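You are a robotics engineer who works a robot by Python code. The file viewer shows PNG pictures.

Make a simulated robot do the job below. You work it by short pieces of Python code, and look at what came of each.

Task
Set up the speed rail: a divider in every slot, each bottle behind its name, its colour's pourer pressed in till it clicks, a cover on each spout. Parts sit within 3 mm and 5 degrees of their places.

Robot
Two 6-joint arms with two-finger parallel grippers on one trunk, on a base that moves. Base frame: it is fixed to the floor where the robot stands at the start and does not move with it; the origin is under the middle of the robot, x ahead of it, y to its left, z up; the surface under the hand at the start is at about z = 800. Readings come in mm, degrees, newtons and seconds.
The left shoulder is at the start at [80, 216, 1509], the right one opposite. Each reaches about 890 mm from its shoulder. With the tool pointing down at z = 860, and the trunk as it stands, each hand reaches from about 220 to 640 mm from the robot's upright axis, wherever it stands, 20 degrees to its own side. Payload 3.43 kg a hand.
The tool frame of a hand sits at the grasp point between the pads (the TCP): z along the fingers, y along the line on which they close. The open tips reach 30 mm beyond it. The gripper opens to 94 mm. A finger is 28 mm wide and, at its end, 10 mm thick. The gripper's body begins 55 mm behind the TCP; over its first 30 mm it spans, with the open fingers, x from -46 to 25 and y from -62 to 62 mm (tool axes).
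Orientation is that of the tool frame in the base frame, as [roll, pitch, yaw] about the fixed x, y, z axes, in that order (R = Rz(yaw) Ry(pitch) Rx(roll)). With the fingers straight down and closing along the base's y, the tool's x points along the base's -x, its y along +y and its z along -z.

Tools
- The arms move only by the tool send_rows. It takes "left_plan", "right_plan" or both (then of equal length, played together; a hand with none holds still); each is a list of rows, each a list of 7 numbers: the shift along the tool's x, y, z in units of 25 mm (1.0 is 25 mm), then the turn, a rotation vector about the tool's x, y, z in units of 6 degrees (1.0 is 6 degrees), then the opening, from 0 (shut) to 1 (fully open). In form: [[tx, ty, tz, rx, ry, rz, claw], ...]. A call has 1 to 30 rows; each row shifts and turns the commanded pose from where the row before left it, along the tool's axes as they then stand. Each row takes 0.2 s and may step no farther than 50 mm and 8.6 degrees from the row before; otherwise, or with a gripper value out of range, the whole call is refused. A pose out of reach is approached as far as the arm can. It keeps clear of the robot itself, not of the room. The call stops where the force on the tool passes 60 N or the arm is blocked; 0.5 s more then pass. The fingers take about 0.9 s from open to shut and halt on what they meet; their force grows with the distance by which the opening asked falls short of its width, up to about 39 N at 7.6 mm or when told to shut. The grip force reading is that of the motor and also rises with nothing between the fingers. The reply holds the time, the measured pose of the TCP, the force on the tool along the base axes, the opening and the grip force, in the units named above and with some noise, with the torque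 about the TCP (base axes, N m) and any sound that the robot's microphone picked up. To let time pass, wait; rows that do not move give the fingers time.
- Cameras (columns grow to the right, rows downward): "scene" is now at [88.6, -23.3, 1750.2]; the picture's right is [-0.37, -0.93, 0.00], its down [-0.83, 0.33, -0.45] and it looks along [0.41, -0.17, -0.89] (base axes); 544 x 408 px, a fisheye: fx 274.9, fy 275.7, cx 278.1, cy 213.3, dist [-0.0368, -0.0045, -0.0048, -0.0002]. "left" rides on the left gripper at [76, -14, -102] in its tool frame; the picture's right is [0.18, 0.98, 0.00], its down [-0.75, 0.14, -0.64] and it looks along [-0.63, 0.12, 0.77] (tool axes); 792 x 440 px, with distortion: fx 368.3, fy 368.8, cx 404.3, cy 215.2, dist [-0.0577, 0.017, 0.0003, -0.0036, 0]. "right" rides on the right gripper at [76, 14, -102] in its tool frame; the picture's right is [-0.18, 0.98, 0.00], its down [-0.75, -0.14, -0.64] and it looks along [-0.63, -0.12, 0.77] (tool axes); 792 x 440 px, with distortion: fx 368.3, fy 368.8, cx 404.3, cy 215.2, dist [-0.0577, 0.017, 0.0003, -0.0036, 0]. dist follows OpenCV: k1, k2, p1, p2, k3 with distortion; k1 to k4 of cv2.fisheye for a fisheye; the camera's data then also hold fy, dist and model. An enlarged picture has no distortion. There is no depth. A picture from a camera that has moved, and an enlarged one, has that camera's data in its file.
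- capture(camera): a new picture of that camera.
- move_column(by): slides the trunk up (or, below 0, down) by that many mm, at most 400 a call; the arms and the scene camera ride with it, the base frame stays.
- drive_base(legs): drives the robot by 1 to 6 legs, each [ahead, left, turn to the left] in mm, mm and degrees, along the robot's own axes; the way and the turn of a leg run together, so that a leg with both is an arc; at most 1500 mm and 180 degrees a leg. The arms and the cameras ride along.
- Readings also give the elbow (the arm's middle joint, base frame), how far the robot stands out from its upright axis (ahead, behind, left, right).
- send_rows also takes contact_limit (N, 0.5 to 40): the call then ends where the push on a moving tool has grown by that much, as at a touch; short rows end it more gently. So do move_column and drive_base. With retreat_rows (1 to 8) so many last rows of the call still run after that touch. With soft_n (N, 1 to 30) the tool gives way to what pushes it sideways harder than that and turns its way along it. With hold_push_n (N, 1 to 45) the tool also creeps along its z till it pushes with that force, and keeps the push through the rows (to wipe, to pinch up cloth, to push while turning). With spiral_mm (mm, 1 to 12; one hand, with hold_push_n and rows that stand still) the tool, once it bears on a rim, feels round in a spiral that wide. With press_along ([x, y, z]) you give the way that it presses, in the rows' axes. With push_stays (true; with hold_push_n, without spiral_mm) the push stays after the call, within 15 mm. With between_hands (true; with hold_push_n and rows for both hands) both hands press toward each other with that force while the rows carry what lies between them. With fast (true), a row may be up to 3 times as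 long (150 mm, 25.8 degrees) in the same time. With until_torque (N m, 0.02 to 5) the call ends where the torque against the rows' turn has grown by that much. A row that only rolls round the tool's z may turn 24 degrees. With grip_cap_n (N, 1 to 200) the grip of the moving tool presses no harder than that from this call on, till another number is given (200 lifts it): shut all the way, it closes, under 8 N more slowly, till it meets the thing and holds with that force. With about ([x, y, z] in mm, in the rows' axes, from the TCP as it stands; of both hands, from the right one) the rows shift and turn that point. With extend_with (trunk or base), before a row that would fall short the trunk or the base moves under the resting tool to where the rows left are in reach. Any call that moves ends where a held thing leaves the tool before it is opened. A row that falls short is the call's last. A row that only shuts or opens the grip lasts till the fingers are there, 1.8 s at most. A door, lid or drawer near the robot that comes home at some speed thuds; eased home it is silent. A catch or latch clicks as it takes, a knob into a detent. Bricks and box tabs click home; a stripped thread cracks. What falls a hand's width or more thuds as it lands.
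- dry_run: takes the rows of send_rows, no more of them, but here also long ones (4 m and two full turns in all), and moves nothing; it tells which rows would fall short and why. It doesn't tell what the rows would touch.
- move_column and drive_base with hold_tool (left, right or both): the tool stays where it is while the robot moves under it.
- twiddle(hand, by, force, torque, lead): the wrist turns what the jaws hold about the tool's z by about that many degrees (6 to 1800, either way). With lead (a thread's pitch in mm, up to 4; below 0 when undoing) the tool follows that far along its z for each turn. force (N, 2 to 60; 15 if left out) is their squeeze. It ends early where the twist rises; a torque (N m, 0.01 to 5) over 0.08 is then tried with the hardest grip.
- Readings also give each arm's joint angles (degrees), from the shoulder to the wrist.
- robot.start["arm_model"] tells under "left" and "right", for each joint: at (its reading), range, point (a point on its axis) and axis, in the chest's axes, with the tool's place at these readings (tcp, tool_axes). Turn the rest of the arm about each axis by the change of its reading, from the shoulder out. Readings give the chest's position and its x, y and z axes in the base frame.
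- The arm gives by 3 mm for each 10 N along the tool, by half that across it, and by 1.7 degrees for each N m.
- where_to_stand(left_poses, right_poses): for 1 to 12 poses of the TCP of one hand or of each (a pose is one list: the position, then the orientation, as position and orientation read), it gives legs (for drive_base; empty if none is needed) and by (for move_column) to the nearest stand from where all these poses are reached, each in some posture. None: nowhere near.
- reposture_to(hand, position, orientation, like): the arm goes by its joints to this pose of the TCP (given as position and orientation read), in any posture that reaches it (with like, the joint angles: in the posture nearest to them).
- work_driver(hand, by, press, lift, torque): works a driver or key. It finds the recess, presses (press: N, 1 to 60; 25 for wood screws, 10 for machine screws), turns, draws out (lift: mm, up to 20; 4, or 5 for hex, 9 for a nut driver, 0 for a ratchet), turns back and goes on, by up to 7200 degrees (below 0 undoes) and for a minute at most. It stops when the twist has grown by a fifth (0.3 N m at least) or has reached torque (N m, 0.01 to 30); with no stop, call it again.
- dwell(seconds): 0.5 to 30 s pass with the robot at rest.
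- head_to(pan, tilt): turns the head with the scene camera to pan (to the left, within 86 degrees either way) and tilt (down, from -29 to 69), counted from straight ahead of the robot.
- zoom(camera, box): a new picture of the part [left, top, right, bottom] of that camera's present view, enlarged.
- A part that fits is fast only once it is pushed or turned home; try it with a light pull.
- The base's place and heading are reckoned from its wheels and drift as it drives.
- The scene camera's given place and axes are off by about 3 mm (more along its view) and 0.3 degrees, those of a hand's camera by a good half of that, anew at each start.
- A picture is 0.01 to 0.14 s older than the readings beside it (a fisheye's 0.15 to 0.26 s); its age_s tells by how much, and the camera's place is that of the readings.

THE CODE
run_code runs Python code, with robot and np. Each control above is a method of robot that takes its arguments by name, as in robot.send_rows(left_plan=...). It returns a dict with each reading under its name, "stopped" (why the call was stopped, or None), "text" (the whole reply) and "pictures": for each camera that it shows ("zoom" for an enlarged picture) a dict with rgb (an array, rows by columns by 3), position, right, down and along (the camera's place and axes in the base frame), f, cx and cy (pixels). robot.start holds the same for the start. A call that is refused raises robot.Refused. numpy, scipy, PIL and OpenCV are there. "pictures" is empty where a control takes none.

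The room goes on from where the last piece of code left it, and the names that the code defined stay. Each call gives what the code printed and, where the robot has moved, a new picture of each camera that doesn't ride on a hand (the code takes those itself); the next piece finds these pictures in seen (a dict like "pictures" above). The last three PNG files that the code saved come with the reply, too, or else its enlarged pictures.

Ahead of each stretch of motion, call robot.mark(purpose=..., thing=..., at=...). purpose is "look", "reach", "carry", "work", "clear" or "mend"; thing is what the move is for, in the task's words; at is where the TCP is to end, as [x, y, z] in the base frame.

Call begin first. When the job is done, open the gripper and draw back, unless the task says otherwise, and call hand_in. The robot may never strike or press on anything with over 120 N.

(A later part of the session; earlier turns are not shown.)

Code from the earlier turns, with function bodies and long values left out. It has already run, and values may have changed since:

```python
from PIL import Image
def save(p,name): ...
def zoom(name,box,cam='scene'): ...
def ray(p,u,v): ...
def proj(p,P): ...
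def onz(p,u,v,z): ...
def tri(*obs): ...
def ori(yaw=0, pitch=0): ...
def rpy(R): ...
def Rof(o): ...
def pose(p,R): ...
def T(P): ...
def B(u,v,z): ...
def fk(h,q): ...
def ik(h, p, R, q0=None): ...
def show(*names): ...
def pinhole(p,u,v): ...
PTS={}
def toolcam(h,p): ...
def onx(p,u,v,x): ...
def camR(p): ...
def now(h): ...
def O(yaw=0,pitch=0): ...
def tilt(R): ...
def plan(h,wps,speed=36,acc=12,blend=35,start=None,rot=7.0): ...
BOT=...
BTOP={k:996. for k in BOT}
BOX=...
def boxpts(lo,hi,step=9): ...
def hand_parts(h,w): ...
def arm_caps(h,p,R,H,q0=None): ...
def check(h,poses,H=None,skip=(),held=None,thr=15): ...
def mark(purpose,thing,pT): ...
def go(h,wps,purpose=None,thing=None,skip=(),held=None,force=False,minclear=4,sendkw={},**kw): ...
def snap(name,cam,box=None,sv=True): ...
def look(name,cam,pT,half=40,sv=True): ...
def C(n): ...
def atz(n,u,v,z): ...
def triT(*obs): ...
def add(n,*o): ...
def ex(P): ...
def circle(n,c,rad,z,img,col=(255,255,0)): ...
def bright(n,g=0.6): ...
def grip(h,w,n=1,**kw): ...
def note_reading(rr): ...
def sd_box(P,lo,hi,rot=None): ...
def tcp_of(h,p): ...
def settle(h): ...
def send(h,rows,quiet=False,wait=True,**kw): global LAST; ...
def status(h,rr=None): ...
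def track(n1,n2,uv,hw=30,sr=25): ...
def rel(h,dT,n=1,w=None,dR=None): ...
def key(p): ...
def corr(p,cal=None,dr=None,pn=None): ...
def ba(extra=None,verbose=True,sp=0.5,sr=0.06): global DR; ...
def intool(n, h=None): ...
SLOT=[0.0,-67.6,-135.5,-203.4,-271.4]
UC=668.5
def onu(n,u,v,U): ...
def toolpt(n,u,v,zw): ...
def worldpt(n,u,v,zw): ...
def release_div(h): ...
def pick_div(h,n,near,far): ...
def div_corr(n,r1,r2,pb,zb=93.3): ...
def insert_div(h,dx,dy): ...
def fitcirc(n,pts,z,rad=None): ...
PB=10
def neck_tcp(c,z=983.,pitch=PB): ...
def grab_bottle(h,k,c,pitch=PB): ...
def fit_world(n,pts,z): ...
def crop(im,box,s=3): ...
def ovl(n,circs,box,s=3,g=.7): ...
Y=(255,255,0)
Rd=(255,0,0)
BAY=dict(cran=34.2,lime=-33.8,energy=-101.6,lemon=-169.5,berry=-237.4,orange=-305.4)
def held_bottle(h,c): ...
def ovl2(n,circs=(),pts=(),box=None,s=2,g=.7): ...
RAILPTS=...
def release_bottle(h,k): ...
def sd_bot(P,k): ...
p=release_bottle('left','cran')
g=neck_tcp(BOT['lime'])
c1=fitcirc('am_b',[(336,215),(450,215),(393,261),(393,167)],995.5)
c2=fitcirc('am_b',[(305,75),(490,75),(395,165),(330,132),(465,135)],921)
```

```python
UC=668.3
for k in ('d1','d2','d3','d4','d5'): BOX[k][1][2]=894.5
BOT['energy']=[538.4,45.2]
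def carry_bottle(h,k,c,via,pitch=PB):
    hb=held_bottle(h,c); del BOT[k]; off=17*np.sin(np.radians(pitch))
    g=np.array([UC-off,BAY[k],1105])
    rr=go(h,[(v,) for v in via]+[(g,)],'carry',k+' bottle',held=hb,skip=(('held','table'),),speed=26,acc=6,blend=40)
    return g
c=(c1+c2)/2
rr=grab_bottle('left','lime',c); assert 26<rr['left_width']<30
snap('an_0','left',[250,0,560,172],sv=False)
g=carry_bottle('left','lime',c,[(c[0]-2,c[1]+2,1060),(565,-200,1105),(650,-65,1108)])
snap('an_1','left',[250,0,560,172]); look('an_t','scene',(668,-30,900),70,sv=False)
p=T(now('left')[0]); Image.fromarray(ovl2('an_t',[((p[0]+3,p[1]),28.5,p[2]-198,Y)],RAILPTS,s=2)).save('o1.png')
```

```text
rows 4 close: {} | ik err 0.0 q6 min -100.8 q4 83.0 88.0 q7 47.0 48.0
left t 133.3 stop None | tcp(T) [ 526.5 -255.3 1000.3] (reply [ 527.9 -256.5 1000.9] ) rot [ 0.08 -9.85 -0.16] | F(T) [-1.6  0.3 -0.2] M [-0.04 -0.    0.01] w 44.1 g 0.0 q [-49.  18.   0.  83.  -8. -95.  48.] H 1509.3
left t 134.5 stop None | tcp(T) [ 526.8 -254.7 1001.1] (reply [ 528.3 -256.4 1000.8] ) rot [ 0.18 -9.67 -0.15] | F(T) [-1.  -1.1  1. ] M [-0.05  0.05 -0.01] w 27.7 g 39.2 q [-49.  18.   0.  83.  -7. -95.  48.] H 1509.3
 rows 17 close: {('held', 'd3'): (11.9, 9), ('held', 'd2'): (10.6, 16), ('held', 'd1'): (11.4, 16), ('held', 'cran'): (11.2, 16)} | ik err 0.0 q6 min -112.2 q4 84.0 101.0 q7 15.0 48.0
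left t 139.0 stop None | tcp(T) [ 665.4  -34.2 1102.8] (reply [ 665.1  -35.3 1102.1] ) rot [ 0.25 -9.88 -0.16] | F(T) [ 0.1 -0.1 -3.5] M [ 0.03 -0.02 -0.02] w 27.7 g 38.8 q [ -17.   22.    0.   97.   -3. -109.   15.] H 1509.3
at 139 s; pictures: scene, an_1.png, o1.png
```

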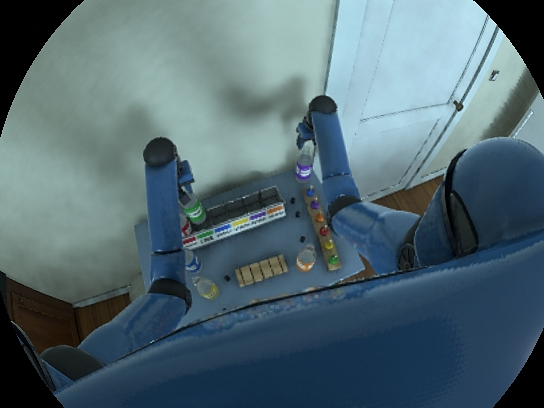

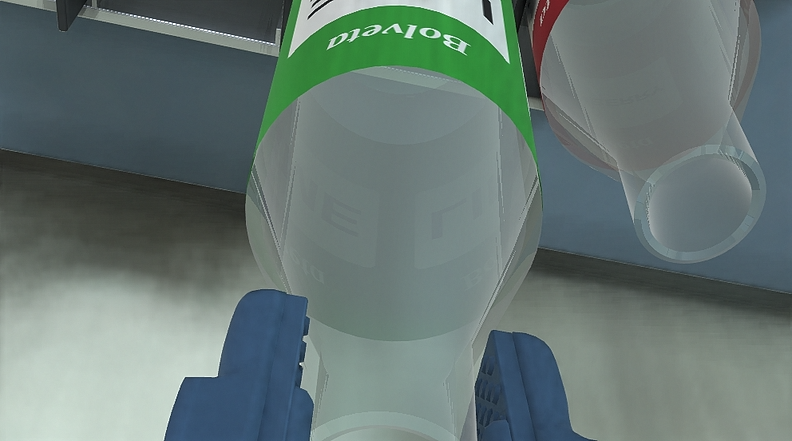

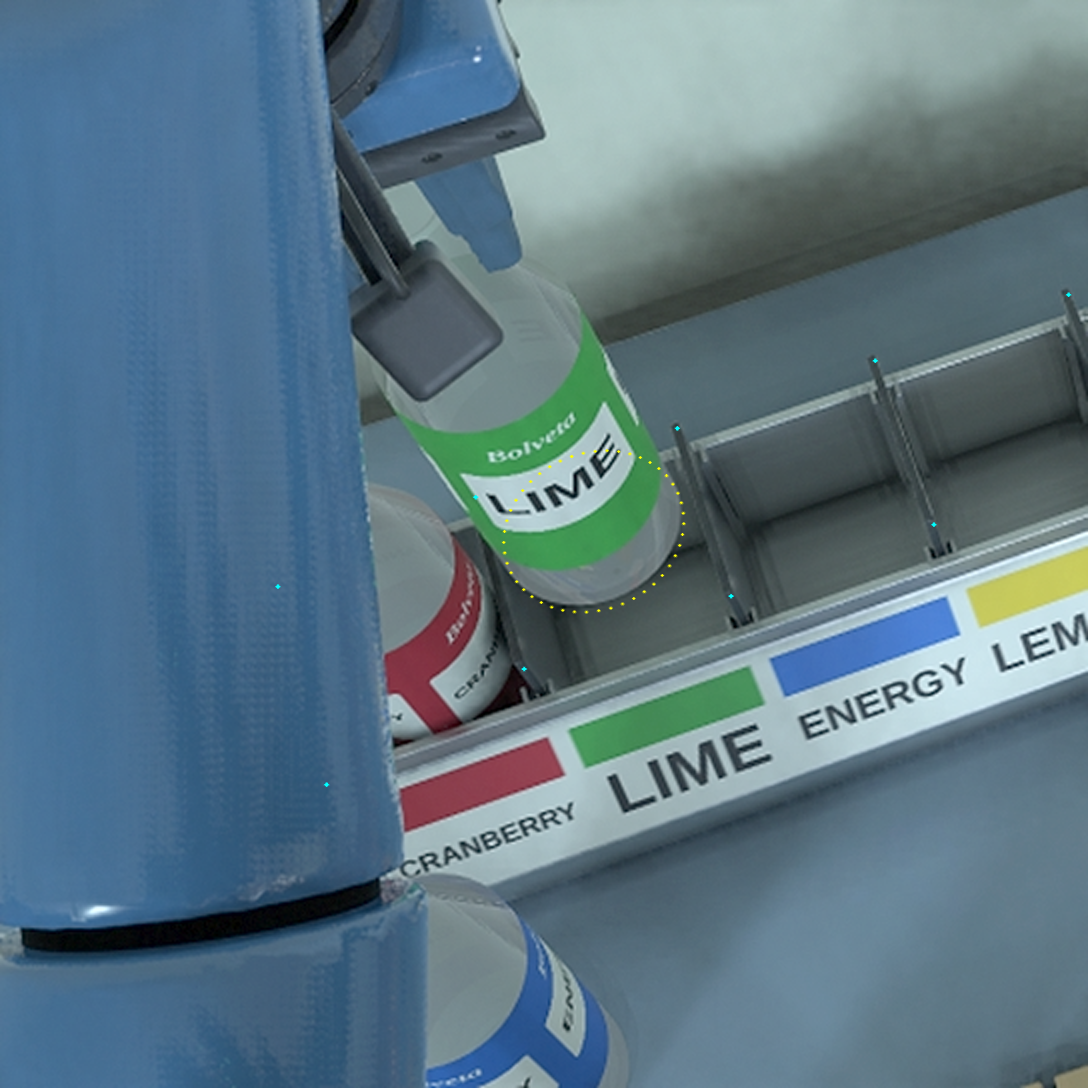

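```python
def label_centre(n,pts,z0):
    # label's top edge: radius 29.4; solve for height near z0
    def one(z):
        P=np.array([worldpt(n,*p,z)[:2] for p in pts]); A=np.c_[2*P,np.ones(len(P))]; s=np.linalg.lstsq(A,(P**2).sum(1),rcond=None)[0]; return s[:2],np.sqrt(s[2]+s[0]**2+s[1]**2)
    r1,r2=one(z0)[1],one(z0+1)[1]; z=z0+(29.4-r1)/(r2-r1); zz=(z+z0)/2; c,r=one(zz); print('label centre',c,'z by size',round(z,1),'z expected',round(z0,1)); return c
cb=label_centre('an_1',[(392,66),(246,205),(543,200),(390,341),(300,98),(495,104)],1022.7)
print('wall inner',worldpt('an_1',180,23,871.2),'outer',worldpt('an_1',180,35,871.2),'div',worldpt('an_1',64,31,894.5)); fitcirc('an_1',[(635,215),(766,190),(715,144),(688,263)],1001.5)
```

```text
label centre [669.67 -34.19] z by size 1024.7 z expected 1022.7
wall inner [ 701.48 -103.25  871.2 ] outer [ 705.19 -103.24  871.2 ] div [ 701.13 -134.25  894.5 ]
circle [665.93  33.66] r 14.1 res 0.08
at 139 s; pictures: none, as the robot has not moved
```

```python
def lower_bottle(h,k,du,dv):
    p=T(now(h)[0]); mark('carry',k+' bottle',(p[0]+du,p[1]+dv,1006))
    return send(h,rel(h,(du,dv,-5))+rel(h,(0,0,-102),8),contact_limit=5)
rr=lower_bottle('left','lime',-1.7,0.8)
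snap('ao_L','left',[250,0,560,172])
```

```text
left t 143.8 stop stopped in row 9 (left hand): the force on the tool changed by as much as was asked; the commanded pose now lies on the row's line, as far along as the tool got | tcp(T) [ 663.1  -34.  1006. ] (reply [ 662.7  -33.6 1005.4] ) rot [ 0.18 -9.78 -0.12] | F(T) [ 0.   0.2 -1. ] M [ 0.02 -0.    0.01] w 27.7 g 39.1 q [-17.  18.   0.  85.  -3. -94.  16.] H 1506.5
    ["stopped in row 9 (left hand): the force on the tool changed by as much as was asked; the commanded pose now lies on the row's line, as far along as the tool got"]
at 144 s; pictures: scene, ao_L.png
```

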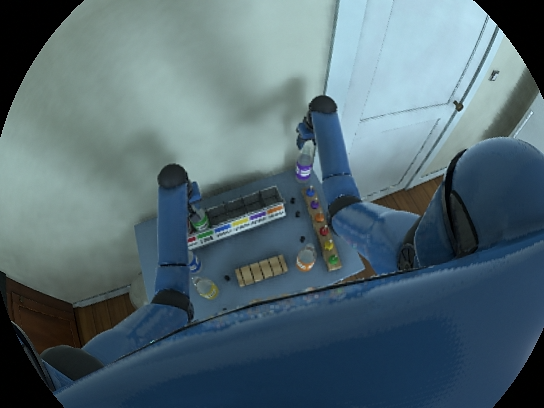

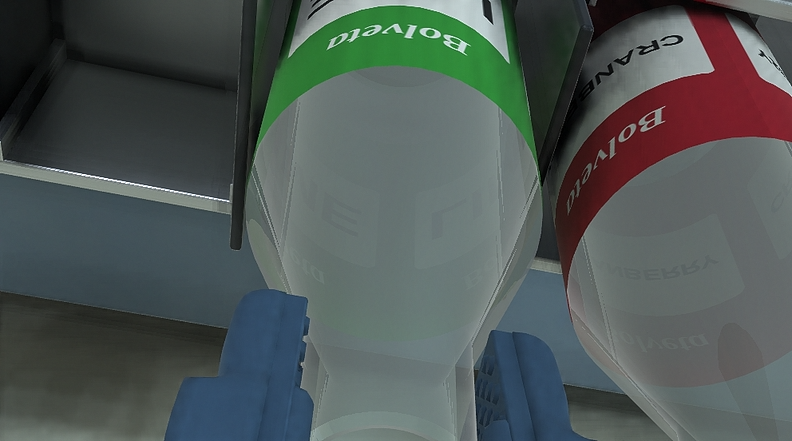

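```python
def bay_offset(n,pts,wall,div,vdiv):
    cb=label_centre(n,pts,927); w=worldpt(n,*wall,871.2); d=worldpt(n,*div,894.5); off=np.array([cb[0]-(w[0]-33.85),cb[1]-d[1]+vdiv]); print('wall',w,'div',d,'=> u offset',off[0].round(1),'v',off[1].round(1)); return off
off=bay_offset('ao_L',[(392,66),(246,205),(543,200),(390,341),(300,98),(495,104)],(120,180),(236,249),SLOT[1])
assert abs(off[0])<1.8 and abs(off[1]-BAY['lime'])<1.8
p=release_bottle('left','lime'); g=neck_tcp(BOT['energy'])
rr=go('left',[((p[0]-2,p[1],1062),),((g[0]+12,g[1]-8,1062),),(g+[0,0,45],O(0,PB),48)],'reach','energy bottle',skip=(('finger','lime'),),blend=25)
look('ap_b','left',(*BOT['energy'],955),65)
```

```text
label centre [667.   -34.13] z by size 927.8 z expected 927
wall [ 701.56 -101.77  871.2 ] div [700.81 -68.54 894.5 ] => u offset -0.7 v -33.2
 rows 9 close: {} | ik err 0.0 q6 min -108.5 q4 87.0 119.0 q7 9.0 16.0
left t 147.0 stop None | tcp(T) [ 538.7   45.  1045.9] (reply [ 538.5   43.2 1046.4] ) rot [  0.01 -10.33   0.32] | F(T) [-0.1  0.  -0.7] M [-0.01  0.01  0.  ] w 50.5 g 0.0 q [ -10.   -3.    0.  119.   -2. -106.    9.] H 1508.4
at 147 s; pictures: scene, ap_b.png
```

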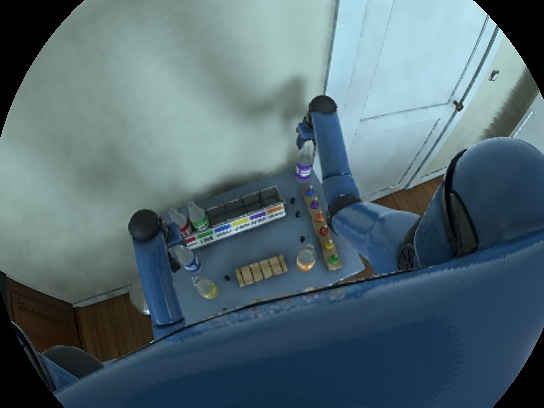

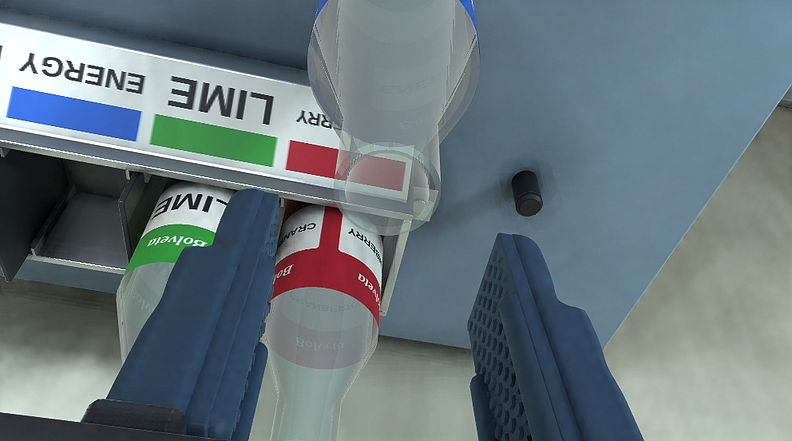

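```python
c1=fitcirc('ap_b',[(334,192),(440,192),(388,144),(387,235)],995.5); c2=fitcirc('ap_b',[(308,63),(480,62),(392,148),(331,118),(455,121)],921); c=(c1+c2)/2
rr=grab_bottle('left','energy',c); assert 26<rr['left_width']<30; zg=now('left')[0][2]
g=carry_bottle('left','energy',c,[(c[0]-2,c[1]-2,1055),(555,-70,1095),(640,-118,1109)])
snap('aq_1','left',[250,0,560,172]); print(921+now('left')[0][2]-zg)
```

```text
circle [538.42  44.63] r 13.92 res 0.08
circle [539.23  44.89] r 29.34 res 0.24
 rows 4 close: {} | ik err 0.0 q6 min -103.6 q4 113.0 118.0 q7 9.0 9.0
left t 148.9 stop None | tcp(T) [535.5  44.2 999.5] (reply [ 534.1   44.2 1000.4] ) rot [  0.04 -10.07   0.4 ] | F(T) [ 0.6 -0.1 -0.4] M [ 0.    0.   -0.02] w 45.4 g 0.1 q [-10.  -5.   0. 112.  -2. -97.  10.] H 1508.4
left t 149.7 stop None | tcp(T) [536.   44.  999.4] (reply [ 534.4   44.1 1000.4] ) rot [  0.07 -10.06   0.4 ] | F(T) [-0.2 -0.3  0.4] M [ 0.01  0.03 -0.04] w 27.7 g 38.9 q [-10.  -5.   0. 112.  -2. -97.  10.] H 1508.4
 rows 16 close: {('held', 'd2'): (12.3, 15), ('held', 'd3'): (12.7, 15), ('held', 'lime'): (8.9, 15)} | ik err 0.0 q6 min -113.5 q4 92.0 120.0 q7 10.0 25.0
left t 153.3 stop None | tcp(T) [ 662.8 -100.9 1105.2] (reply [ 663.1 -102.2 1106.3] ) rot [ -0.05 -10.17   0.38] | F(T) [-0.   0.4 -2.6] M [ 0.02  0.03 -0.02] w 27.7 g 38.8 q [ -24.   25.    0.   93.   -4. -108.   23.] H 1507.9
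1026.7482781355773
at 153 s; pictures: scene, aq_1.png
```

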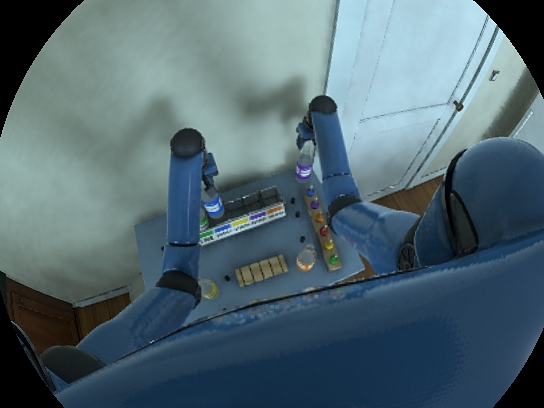

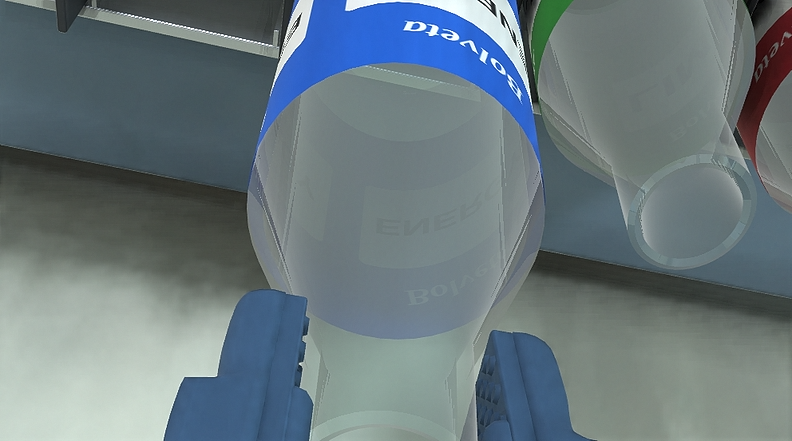

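```python
LP=[(393,63),(247,203),(545,200),(392,338),(300,96),(497,100)]
cb=label_centre('aq_1',LP,1026.7); w=worldpt('aq_1',180,25,871.2); d=worldpt('aq_1',63,32,894.5); print(w,d); m=fitcirc('aq_1',[(627,224),(755,198),(706,154),(680,269)],1001.5)
du=(w[0]-33.85)-cb[0]; dv=(BAY['energy']+((d[1]-SLOT[3]-1)+(m[1]+33.5))/2)-cb[1]; print(du,dv)
assert abs(du)<4 and abs(dv)<3
rr=lower_bottle('left','energy',du,dv)
snap('ar_L','left',[250,0,560,172])
```

```text
label centre [ 666.36 -101.17] z by size 1026.9 z expected 1026.7
[ 702.52 -171.51  871.2 ] [ 702.25 -203.12  894.5 ]
circle [666.42 -34.01] r 14.01 res 0.07
2.3145505159427557 -1.0474763778138083
left t 158.2 stop stopped in row 9 (left hand): the force on the tool changed by as much as was asked; the commanded pose now lies on the row's line, as far along as the tool got | tcp(T) [ 663.6 -102.4 1005.2] (reply [ 665.6 -102.2 1005.8] ) rot [ -0.   -10.02   0.36] | F(T) [-1.3  0.  -1.3] M [ 0.02  0.01 -0.03] w 27.7 g 39.1 q [-24.  21.   0.  80.  -4. -92.  24.] H 1507.8
    ["stopped in row 9 (left hand): the force on the tool changed by as much as was asked; the commanded pose now lies on the row's line, as far along as the tool got"]
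at 158 s; pictures: scene, ar_L.png
```

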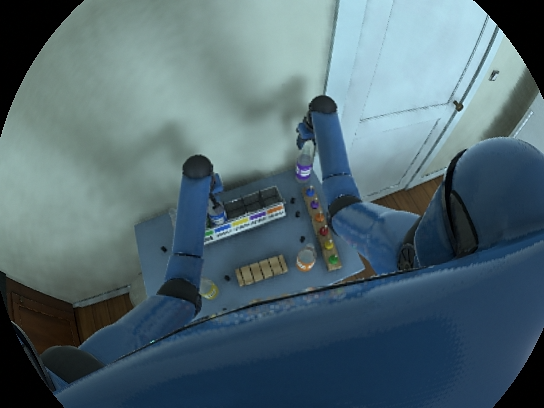

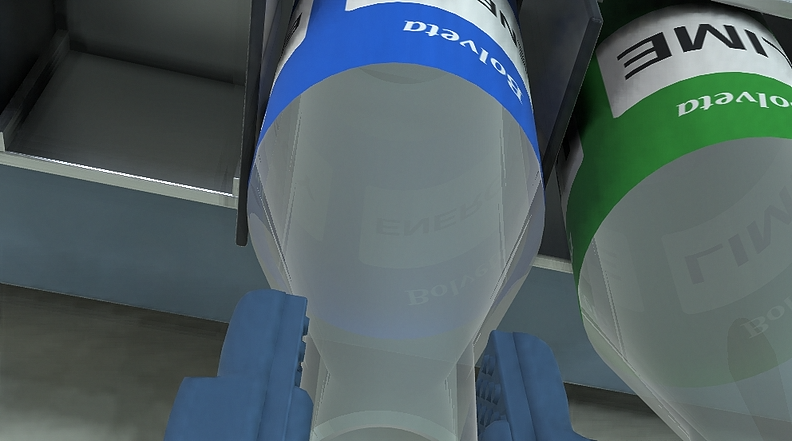

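```python
off=bay_offset('ar_L',LP,(120,173),(241,245),SLOT[2])
assert abs(off[0])<1.8 and abs(off[1]-BAY['energy'])<1.8
p=release_bottle('left','energy'); g=neck_tcp(BOT['lemon'])
rr=go('left',[((p[0]-2,p[1],1062),),((g[0]+25,g[1]-12,1050),),(g+[0,0,40],O(0,PB),48)],'reach','lemon bottle',skip=(('finger','energy'),),blend=25)
look('as_b','left',(*BOT['lemon'],955),65)
```

```text
label centre [ 666.91 -102.56] z by size 926.7 z expected 927
wall [ 700.96 -170.11  871.2 ] div [ 700.31 -135.78  894.5 ] => u offset -0.2 v -102.3
 rows 12 close: {} | ik err 0.0 q6 min -107.7 q4 82.0 132.0 q7 21.0 24.0
left t 162.0 stop None | tcp(T) [ 425.3   15.8 1039.3] (reply [ 427.1   14.  1040. ] ) rot [ -0.3  -10.46  -0.29] | F(T) [-0.4 -0.4  0. ] M [ 0.03  0.01 -0.01] w 47.8 g 0.0 q [ -22.  -20.    0.  132.   -4. -103.   20.] H 1507.9
at 162 s; pictures: scene, as_b.png
```

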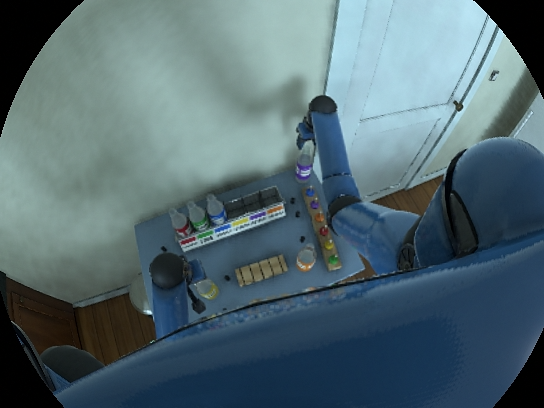

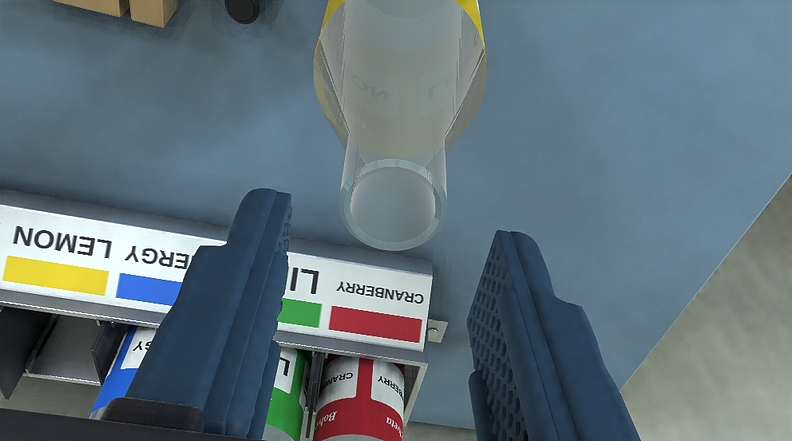

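```python
c1=fitcirc('as_b',[(340,204),(447,204),(394,158),(393,250)],995.5); c2=fitcirc('as_b',[(314,70),(487,68),(398,157),(339,128),(462,128)],921); c=(c1+c2)/2
rr=grab_bottle('left','lemon',c); assert 26<rr['left_width']<30; zg=now('left')[0][2]
g=carry_bottle('left','lemon',c,[(c[0]+2,c[1]-2,1052),(530,-115,1090),(640,-186,1109)])
snap('at_1','left',[250,0,560,172]); zl=921+now('left')[0][2]-zg
```

```text
circle [425.41  15.85] r 14.01 res 0.12
circle [426.25  15.73] r 29.11 res 0.53
 rows 4 close: {} | ik err 0.0 q6 min -100.8 q4 127.0 132.0 q7 20.0 21.0
left t 163.2 stop None | tcp(T) [ 423.8   14.9 1000.2] (reply [ 423.7   15.  1001.4] ) rot [ -0.28 -10.34  -0.33] | F(T) [0.1 0.5 0.3] M [0.   0.01 0.01] w 39.9 g 0.0 q [-22. -22.   0. 126.  -4. -95.  21.] H 1508.5
left t 163.9 stop None | tcp(T) [ 423.8   14.5 1000.8] (reply [ 424.4   14.  1001.3] ) rot [ -0.14 -10.29  -0.21] | F(T) [0.8 0.4 0.6] M [-0.05  0.01  0.  ] w 27.3 g 39.1 q [-22. -22.   0. 126.  -4. -95.  21.] H 1508.5
 rows 19 close: {('held', 'd3'): (10.9, 18), ('held', 'd4'): (11.5, 17), ('held', 'energy'): (8.4, 18)} | ik err 0.0 q6 min -113.2 q4 85.0 133.0 q7 21.0 32.0
left t 168.1 stop None | tcp(T) [ 666.4 -167.4 1104.5] (reply [ 666.4 -167.6 1104.2] ) rot [ -0.22 -10.27  -0.27] | F(T) [ 0.9 -0.7 -3.1] M [0.02 0.01 0.01] w 27.2 g 38.6 q [ -31.   30.    0.   84.   -5. -105.   29.] H 1508.4
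at 168 s; pictures: scene, at_1.png
```

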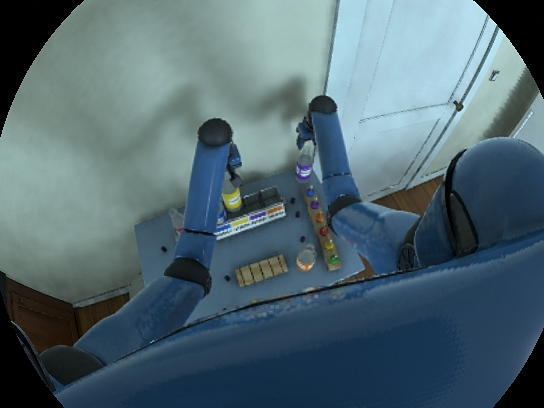

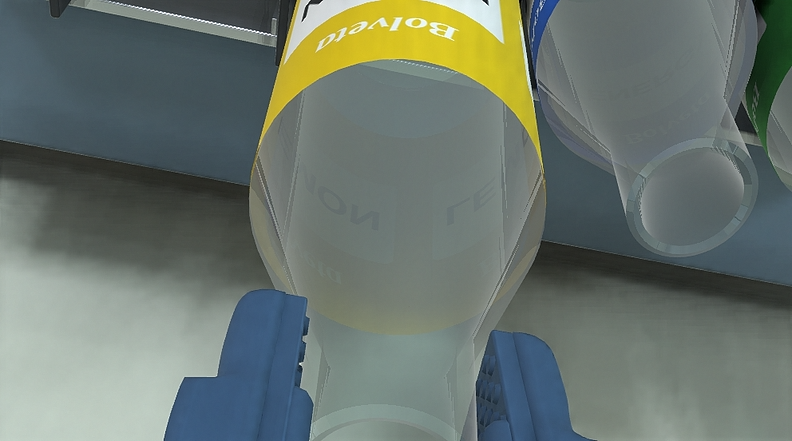

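```python
LP=[(395,59),(249,200),(546,198),(394,335),(300,94),(498,96)]
cb=label_centre('at_1',LP,zl); w=worldpt('at_1',180,15,871.2); d=worldpt('at_1',58,21,894.5); print(w,d); m=fitcirc('at_1',[(626,211),(758,185),(707,138),(680,257)],1001.5)
du=(w[0]-33.85)-cb[0]; dv=(BAY['lemon']+((d[1]-SLOT[4]-.5)+(m[1]+102.2))/2)-cb[1]; print(du,dv)
assert abs(du)<4 and abs(dv)<3.5
rr=lower_bottle('left','lemon',du,dv)
snap('au_L','left',[250,0,560,172])
```

```text
label centre [ 669.91 -167.57] z by size 1025.5 z expected 1024.7
[ 702.45 -238.77  871.2 ] [ 701.9 -271.5  894.5]
circle [ 667.44 -102.22] r 14.15 res 0.01
-1.3072121823706766 -2.23977774085634
left t 172.9 stop stopped in row 9 (left hand): the force on the tool changed by as much as was asked; the commanded pose now lies on the row's line, as far along as the tool got | tcp(T) [ 663.7 -171.  1006.6] (reply [ 664.9 -170.5 1007.2] ) rot [ -0.22 -10.19  -0.26] | F(T) [-0.1  0.1 -1.6] M [-0.02 -0.02  0.01] w 27.2 g 39.0 q [-31.  27.   0.  71.  -5. -89.  31.] H 1508.3
    ["stopped in row 9 (left hand): the force on the tool changed by as much as was asked; the commanded pose now lies on the row's line, as far along as the tool got"]
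at 173 s; pictures: scene, au_L.png
```

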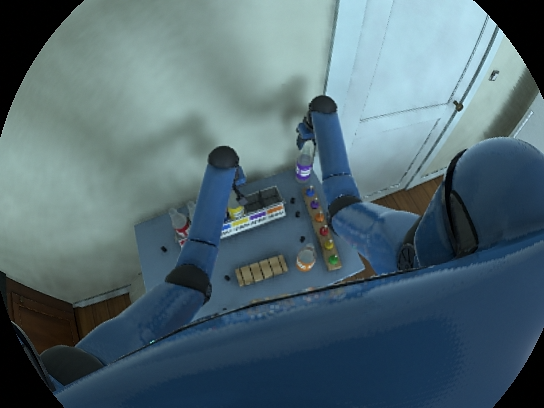

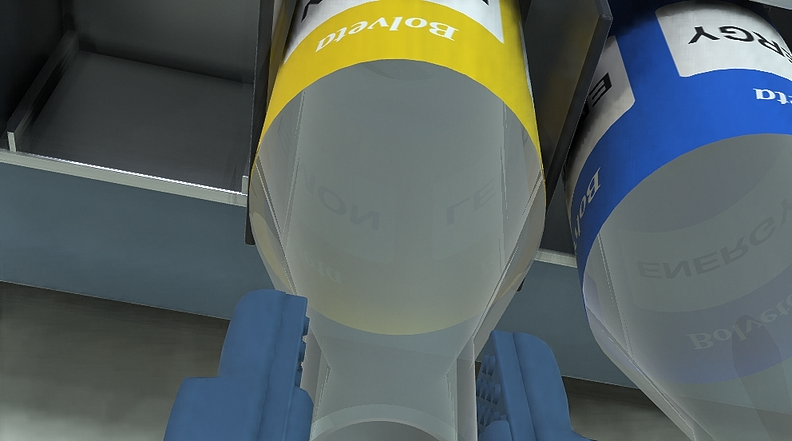

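```python
off=bay_offset('au_L',LP,(120,169),(251,244),SLOT[3])
print(worldpt('au_L',12,150,871.2), worldpt('au_L',245,193,871.2))
assert abs(off[0])<1.8 and abs(off[1]-BAY['lemon'])<2.0
p=release_bottle('left','lemon')
rr=go('left',[((p[0]-2,p[1],1066),),((635,100,1068),O(-25,10)),((625,225,1045),O(-50,10),36)],'clear','lemon bottle',skip=(('finger','lemon'),),blend=25)
snap('av_L','left'); look('av_s','scene',(668,-70,950),150); look('av_b','right',(739,-473,955),65)
```

```text
label centre [ 667.05 -171.26] z by size 927.5 z expected 927
wall [ 700.59 -239.97  871.2 ] div [ 700.64 -202.93  894.5 ] => u offset 0.3 v -171.7
[ 700.78 -267.16  871.2 ] [ 700.92 -207.62  871.2 ]
Traceback (most recent call last):
  File "code75", line 4, in <module>
    assert abs(off[0])<1.8 and abs(off[1]-BAY['lemon'])<2.0
           ^^^^^^^^^^^^^^^^^^^^^^^^^^^^^^^^^^^^^^^^^^^^^^^^
AssertionError
at 173 s; pictures: none, as the robot has not moved
```

```python
mark('carry','lemon bottle',(664.3,-169.2,1006.6))
rr=send('left',rel('left',(0,0.5,2))+rel('left',(0,0.9,0))+rel('left',(0,0,-5),2),contact_limit=4)
snap('au_M','left',[250,0,560,172])
```

```text
left t 174.5 stop stopped in row 4 (left hand): the force on the tool changed by as much as was asked; the commanded pose now lies on the row's line, as far along as the tool got | tcp(T) [ 663.5 -169.2 1005. ] (reply [ 664.  -170.4 1007. ] ) rot [ -0.18 -10.12  -0.34] | F(T) [-0.3  0.2 -1.3] M [-0.01  0.    0.02] w 27.2 g 38.5 q [-31.  27.   0.  71.  -5. -89.  30.] H 1508.4
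    ["stopped in row 4 (left hand): the force on the tool changed by as much as was asked; the commanded pose now lies on the row's line, as far along as the tool got"]
at 174 s; pictures: scene, au_M.png
```

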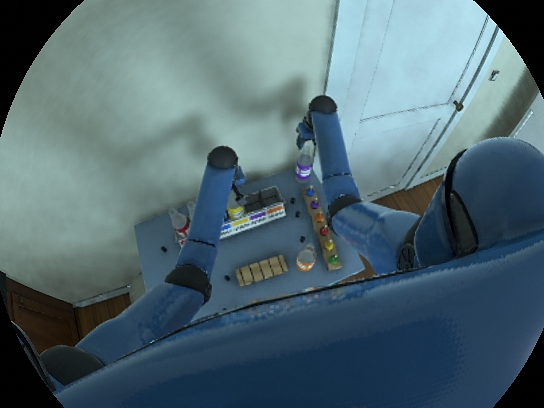

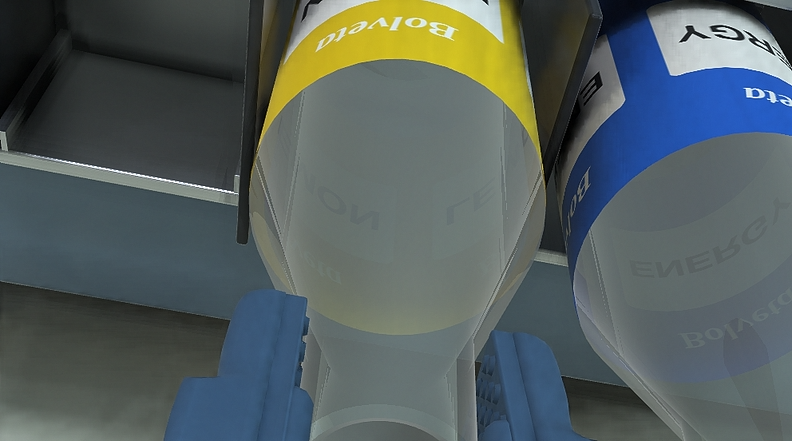

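```python
off=bay_offset('au_M',LP,(120,169),(243,243),SLOT[3])
p=release_bottle('left','lemon')
rr=go('left',[((p[0]-2,p[1],1066),),((635,100,1068),O(-25,10)),((625,225,1045),O(-50,10),36)],'clear','lemon bottle',skip=(('finger','lemon'),),blend=25)
snap('av_L','left'); look('av_s','scene',(668,-70,950),150); look('av_b','right',(739,-473,955),65)
```

```text
label centre [ 666.32 -169.48] z by size 925.8 z expected 927
wall [ 699.15 -237.7   871.2 ] div [ 699.3 -202.9  894.5] => u offset 1.0 v -170.0
 rows 16 close: {} | ik err 0.0 q6 min -107.1 q4 73.0 103.0 q7 -67.0 30.0
left t 179.8 stop None | tcp(T) [ 625.1  226.3 1044.2] (reply [ 625.8  226.7 1044.3] ) rot [ -4.52  -9.54 -49.81] | F(T) [ 0.1  0.4 -0.1] M [-0.03  0.01 -0.01] w 35.6 g 0.0 q [  20.   16.    0.   95.   10. -107.  -67.] H 1508.4
at 180 s; pictures: scene, av_L.png, av_s.png, av_b.png
```

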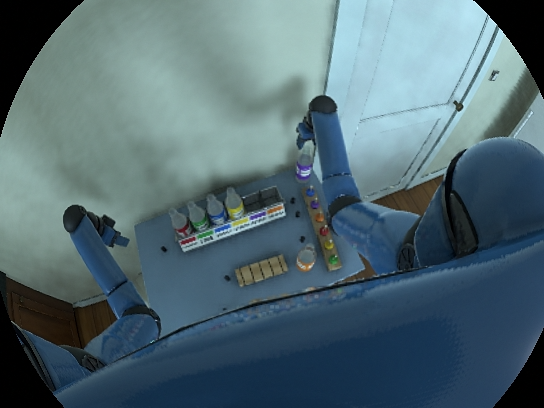

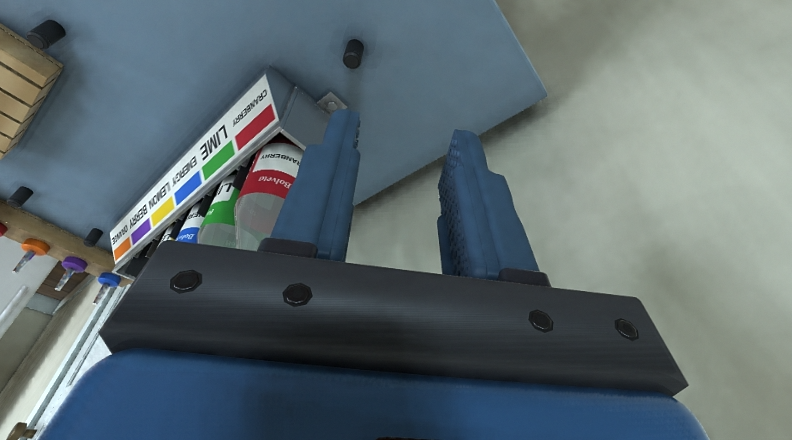

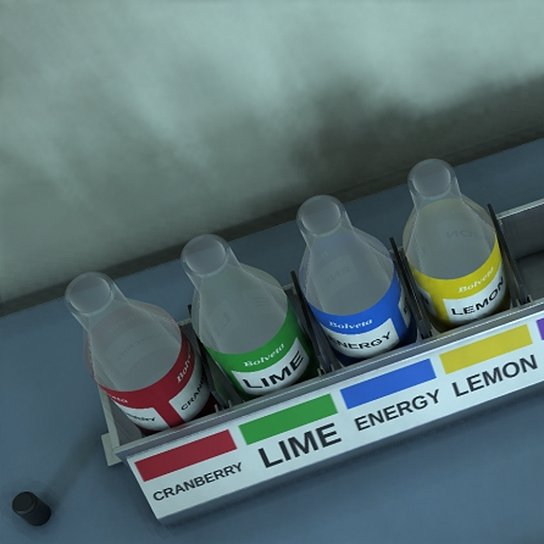

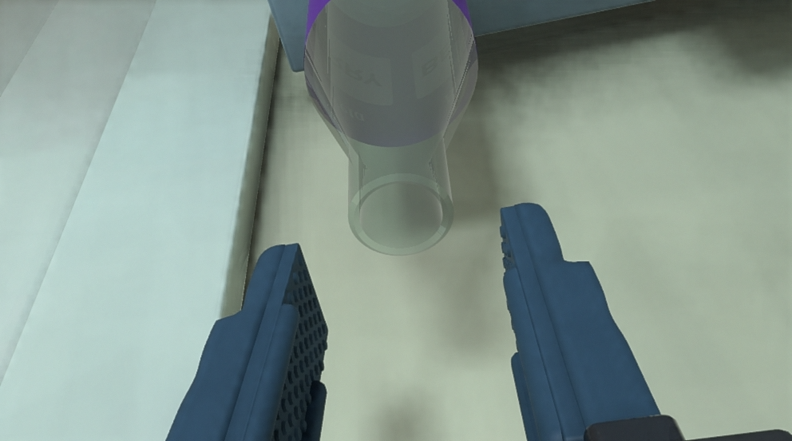

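```python
c1=fitcirc('av_b',[(348,214),(454,212),(401,173),(402,255)],995.5); c2=fitcirc('av_b',[(305,65),(478,62),(395,147),(332,122),(455,119)],921); c=(c1+c2)/2
BOT['berry']=list(c)
go('right',[(neck_tcp(c),O(0,PB),40)],'reach','berry bottle',speed=20,acc=10,skip=(('finger','berry'),))
rr=grip('right',0,grip_cap_n=200); assert 26<rr['right_width']<30; zg=now('right')[0][2]
g=carry_bottle('right','berry',c,[(c[0]-4,c[1]+2,1105),(675,-330,1110)])
snap('aw_1','right',[248,0,558,172]); zl=921+now('right')[0][2]-zg
```

```text
circle [ 741.33 -473.52] r 14.28 res 0.05
circle [ 742.05 -473.27] r 29.42 res 0.36
 rows 4 close: {} | ik err 0.0 q6 min -88.4 q4 64.0 75.0 q7 -15.0 -15.0
right t 181.0 stop None | tcp(T) [ 737.8 -474.6  999.6] (reply [ 737.9 -474.6  999.5] ) rot [ 0.16 -9.83  0.01] | F(T) [1.5 0.2 0.2] M [ 0.03 -0.02  0.  ] w 39.8 g 0.1 q [ 15.  31.   0.  63.   3. -85. -15.] H 1508.4
right t 181.8 stop None | tcp(T) [ 737.9 -474.6  999.3] (reply [ 738.  -474.5  999.1] ) rot [ 0.14 -9.82  0.01] | F(T) [-0.4  0.5  0.3] M [0.   0.01 0.  ] w 28.0 g 38.6 q [ 15.  31.   0.  63.   3. -84. -15.] H 1508.4
 rows 18 close: {('held', 'd5'): (12.5, 16), ('held', 'd4'): (12.4, 17), ('held', 'lemon'): (8.5, 17)} | ik err 0.0 q6 min -110.7 q4 65.0 101.0 q7 -15.0 11.0
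right t 185.7 stop None | tcp(T) [ 667.6 -236.4 1104.7] (reply [ 666.1 -237.2 1103. ] ) rot [-0.01 -9.86 -0.04] | F(T) [ 0.7  1.  -2.7] M [-0.02 -0.01 -0.02] w 28.0 g 38.8 q [ -12.   20.    0.   99.   -2. -110.   11.] H 1508.4
at 186 s; pictures: scene, aw_1.png
```

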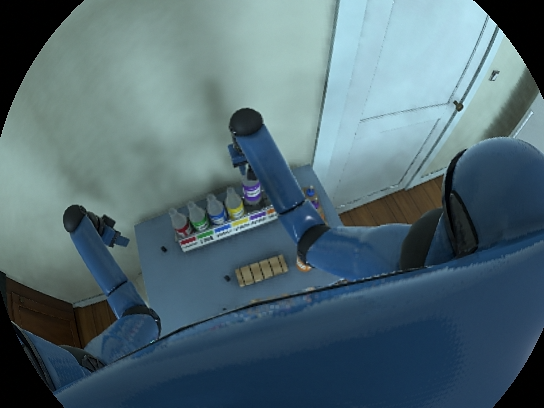

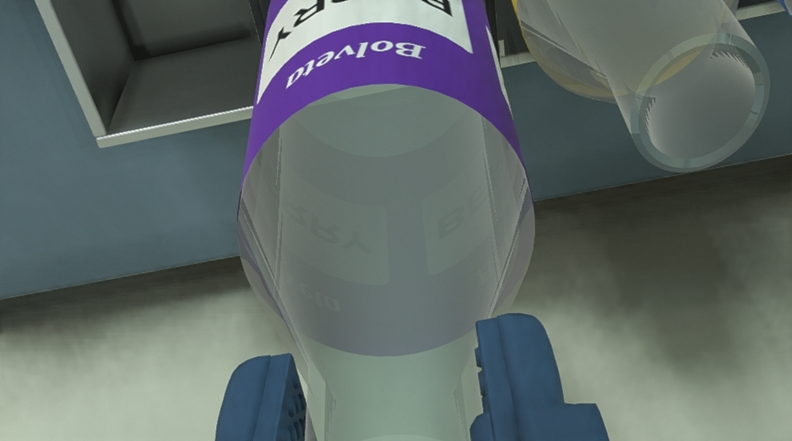

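```python
LP=[(388,84),(237,228),(535,225),(385,355),(290,117),(485,120)]
cb=label_centre('aw_1',LP,zl); w=worldpt('aw_1',180,121,871.2); d=worldpt('aw_1',99,147,871.2); print(w,d); m=fitcirc('aw_1',[(634,112),(769,88),(712,33),(690,172)],1001.5)
du=(w[0]-33.85)-cb[0]; dv=(BAY['berry']+((d[1]+342.8)+(m[1]+169.7))/2)-cb[1]; print(du,dv)
assert abs(du)<4.5 and abs(dv)<3.5
rr=lower_bottle('right','berry',du,dv)
snap('ax_L','right',[248,0,558,172])
```

```text
label centre [ 670.42 -236.53] z by size 1026.9 z expected 1026.4
[ 704.05 -311.85  871.2 ] [ 707.19 -343.1   871.2 ]
circle [ 669.02 -168.93] r 14.02 res 0.27
-0.22148632221171738 -0.6383578825618486
right t 190.6 stop stopped in row 9 (right hand): the force on the tool changed by as much as was asked; the commanded pose now lies on the row's line, as far along as the tool got | tcp(T) [ 666.  -237.3 1004.4] (reply [ 667.5 -235.8 1004.3] ) rot [ 0.05 -9.8  -0.07] | F(T) [ 0.4 -0.6 -2. ] M [0.   0.06 0.01] w 28.0 g 39.4 q [-12.  16.   0.  87.  -2. -94.  12.] H 1508.7
    ["stopped in row 9 (right hand): the force on the tool changed by as much as was asked; the commanded pose now lies on the row's line, as far along as the tool got"]
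at 191 s; pictures: scene, ax_L.png
```

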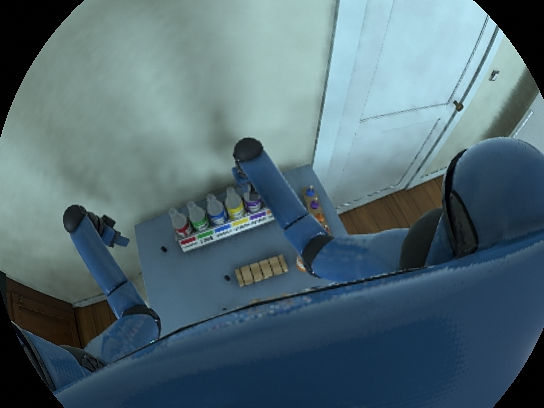

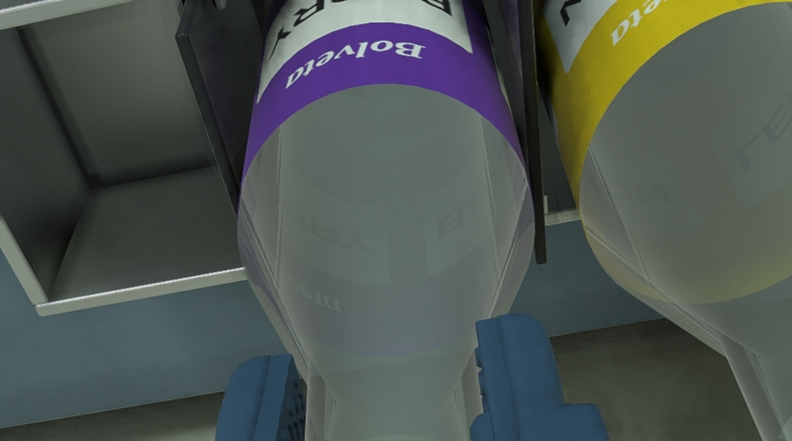

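```python
off=bay_offset('ax_L',LP,(150,285),(541,264),SLOT[3]); print(worldpt('ax_L',39,316,871.2),worldpt('ax_L',182,36,894.5))
assert abs(off[0])<1.8 and abs(off[1]-BAY['berry'])<1.8
p=release_bottle('right','berry'); g=neck_tcp(BOT['orange'])
rr=go('right',[((p[0]-2,p[1],1062),),((g[0]+25,g[1]+8,1046),),(g+[0,0,38],O(0,PB),48)],'reach','orange bottle',skip=(('finger','berry'),),blend=25)
look('ay_b','right',(*BOT['orange'],955),65)
```

```text
label centre [ 668.5 -237.3] z by size 926.5 z expected 927
wall [ 702.48 -308.75  871.2 ] div [ 702.39 -204.05  894.5 ] => u offset -0.1 v -236.7
[ 705.7  -343.08  871.2 ] [ 635.92 -271.76  894.5 ]
 rows 12 close: {('finger', 'orange'): (14.5, 10)} | ik err 0.0 q6 min -107.1 q4 88.0 137.0 q7 2.0 12.0
right t 194.7 stop None | tcp(T) [ 400.2 -326.1 1038.2] (reply [ 400.  -327.7 1037.6] ) rot [-0.16 -9.97  0.04] | F(T) [-0.2 -0.4  0.1] M [-0.02  0.    0.04] w 47.9 g 0.0 q [ -2. -27.   0. 136.  -1. -99.   2.] H 1508.6
at 195 s; pictures: scene, ay_b.png
```

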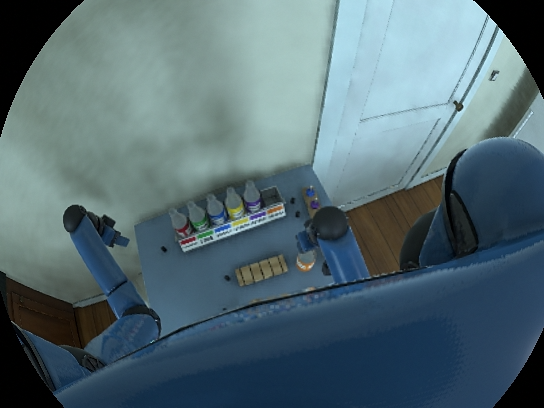

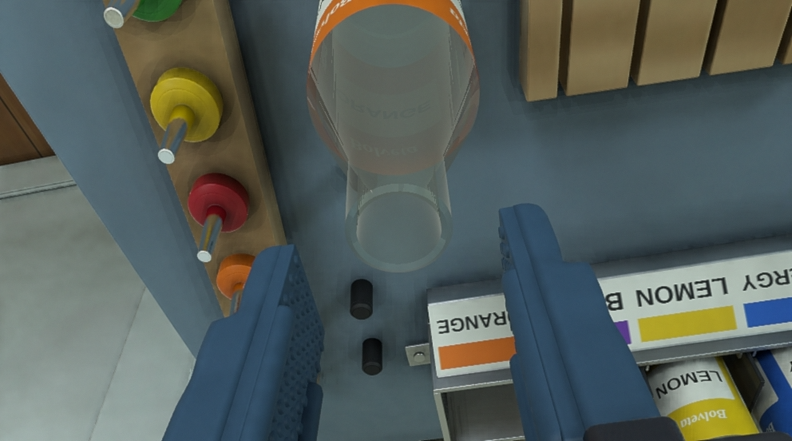

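```python
print(proj(C('ay_b'),PTS['covD']))
c1=fitcirc('ay_b',[(346,228),(453,226),(399,183),(400,272)],995.5); c2=fitcirc('ay_b',[(393,4),(307,92),(480,90),(393,175)],921); c=(c1+c2)/2
rr=grab_bottle('right','orange',c); assert 26<rr['right_width']<30; zg=now('right')[0][2]
g=carry_bottle('right','orange',c,[(c[0]+2,c[1],1050),(530,-325,1090),(645,-320,1109)])
snap('az_1','right',[248,0,558,172]); zl=921+now('right')[0][2]-zg
```

```text
[362.93 179.7 ]
circle [ 402.52 -326.56] r 14.19 res 0.11
circle [ 403.19 -326.66] r 29.61 res 0.05
 rows 4 close: {} | ik err 0.0 q6 min -97.9 q4 130.0 136.0 q7 3.0 3.0
right t 195.9 stop None | tcp(T) [ 396.7 -325.6  998.6] (reply [ 398.  -326.7  998.8] ) rot [  0.06 -10.34   0.1 ] | F(T) [-0.6 -0.1  0.1] M [ 0.    0.01 -0.02] w 40.2 g 0.1 q [ -2. -29.   0. 130.  -0. -91.   2.] H 1508.6
right t 196.6 stop None | tcp(T) [ 396.8 -325.7  998.4] (reply [ 398.2 -326.8  998.6] ) rot [  0.08 -10.34   0.09] | F(T) [-0.6 -0.5  0.6] M [ 0.04  0.   -0.01] w 28.0 g 38.3 q [ -2. -29.   0. 130.  -0. -91.   2.] H 1508.6
 rows 17 close: {('held', 'berry'): (10.9, 16), ('held', 'd5'): (13.7, 16)} | ik err 0.0 q6 min -113.9 q4 102.0 137.0 q7 2.0 3.0
right t 200.5 stop None | tcp(T) [ 667.8 -306.5 1106.4] (reply [ 667.8 -307.  1104.3] ) rot [  0.11 -10.25   0.  ] | F(T) [ 0.6  0.5 -2.2] M [0.   0.02 0.04] w 28.2 g 38.8 q [  -3.   19.    0.  101.   -0. -110.    3.] H 1507.7
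at 201 s; pictures: scene, az_1.png
```

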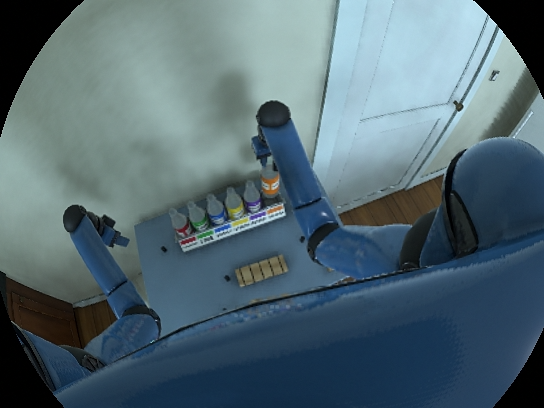

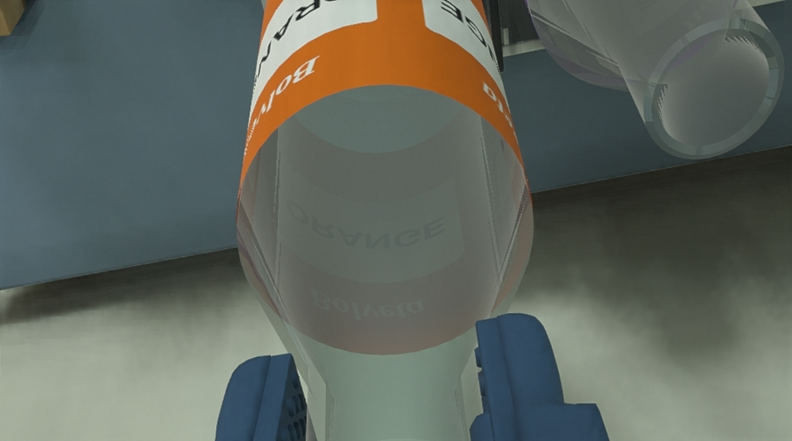

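```python
LP=[(386,85),(236,228),(534,225),(384,355),(290,117),(485,121)]
cb=label_centre('az_1',LP,zl); w=worldpt('az_1',525,42,871.2); d=worldpt('az_1',501,70,894.5); print(w,d); m=fitcirc('az_1',[(644,100),(784,75),(725,17),(700,159)],1001.5)
du=((w[0]-33.85)+m[0])/2-cb[0]; dv=(BAY['orange']+((d[1]-SLOT[4])+(m[1]+237.1))/2)-cb[1]; print(du,dv)
assert abs(du)<4.5 and abs(dv)<3.5
rr=lower_bottle('right','orange',du,dv)
snap('ba_L','right',[248,0,558,172])
```

```text
label centre [ 670.95 -306.59] z by size 1028.7 z expected 1028.9
[ 704.05 -260.82  871.2 ] [ 701.38 -271.2   894.5 ]
circle [ 668.25 -235.89] r 14.32 res 0.09
-1.7228926341523447 1.8939179688361492
right t 205.4 stop stopped in row 9 (right hand): the force on the tool changed by as much as was asked; the commanded pose now lies on the row's line, as far along as the tool got | tcp(T) [ 666.1 -303.9 1004.8] (reply [ 666.3 -304.5 1005.6] ) rot [ -0.04 -10.23  -0.01] | F(T) [ 0.  -0.3 -1.7] M [ 0.   -0.05  0.01] w 28.2 g 39.1 q [ -4.  14.   0.  90.  -1. -94.   4.] H 1508.4
    ["stopped in row 9 (right hand): the force on the tool changed by as much as was asked; the commanded pose now lies on the row's line, as far along as the tool got"]
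at 205 s; pictures: scene, ba_L.png
```

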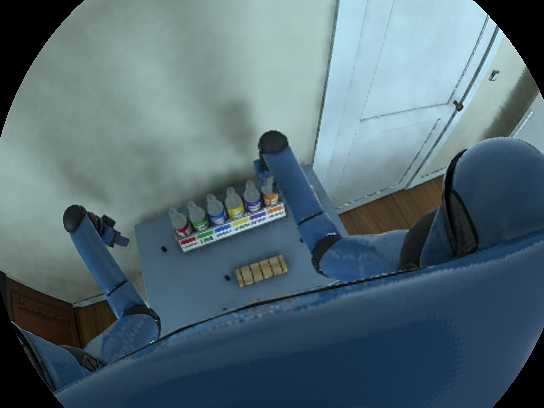

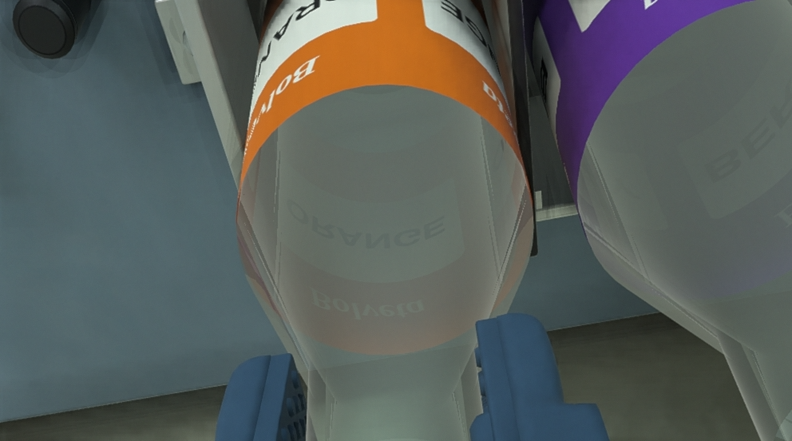

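```python
off=bay_offset('ba_L',LP,(560,206),(532,255),SLOT[4]); print('rib',worldpt('ba_L',539,209,871.2),'end wall',worldpt('ba_L',200,82,871.2),'A',worldpt('ba_L',41,25,827.4))
c=T(PTS['torange'])
Image.fromarray(ovl('m_R',[(c,3.5,880.7,Y),(c,16,840,Y),(c,16,829,Rd)],[0,20,300,260],3)).save('o1.png')
c=T(PTS['tblue']); Image.fromarray(ovl('b_R',[(c,3.5,880.7,Y),(c,16,840,Y),(c,16,829,Rd)],[420,70,540,180],7)).save('o2.png')
```

```text
label centre [ 669.29 -304.23] z by size 927.2 z expected 927
wall [ 703.01 -262.53  871.2 ] div [ 700.73 -272.76  894.5 ] => u offset 0.1 v -302.9
rib [ 702.77 -268.01  871.2 ] end wall [ 654.98 -343.84  871.2 ] A [ 649.68 -390.66  827.4 ]
at 205 s; pictures: o1.png, o2.png
```

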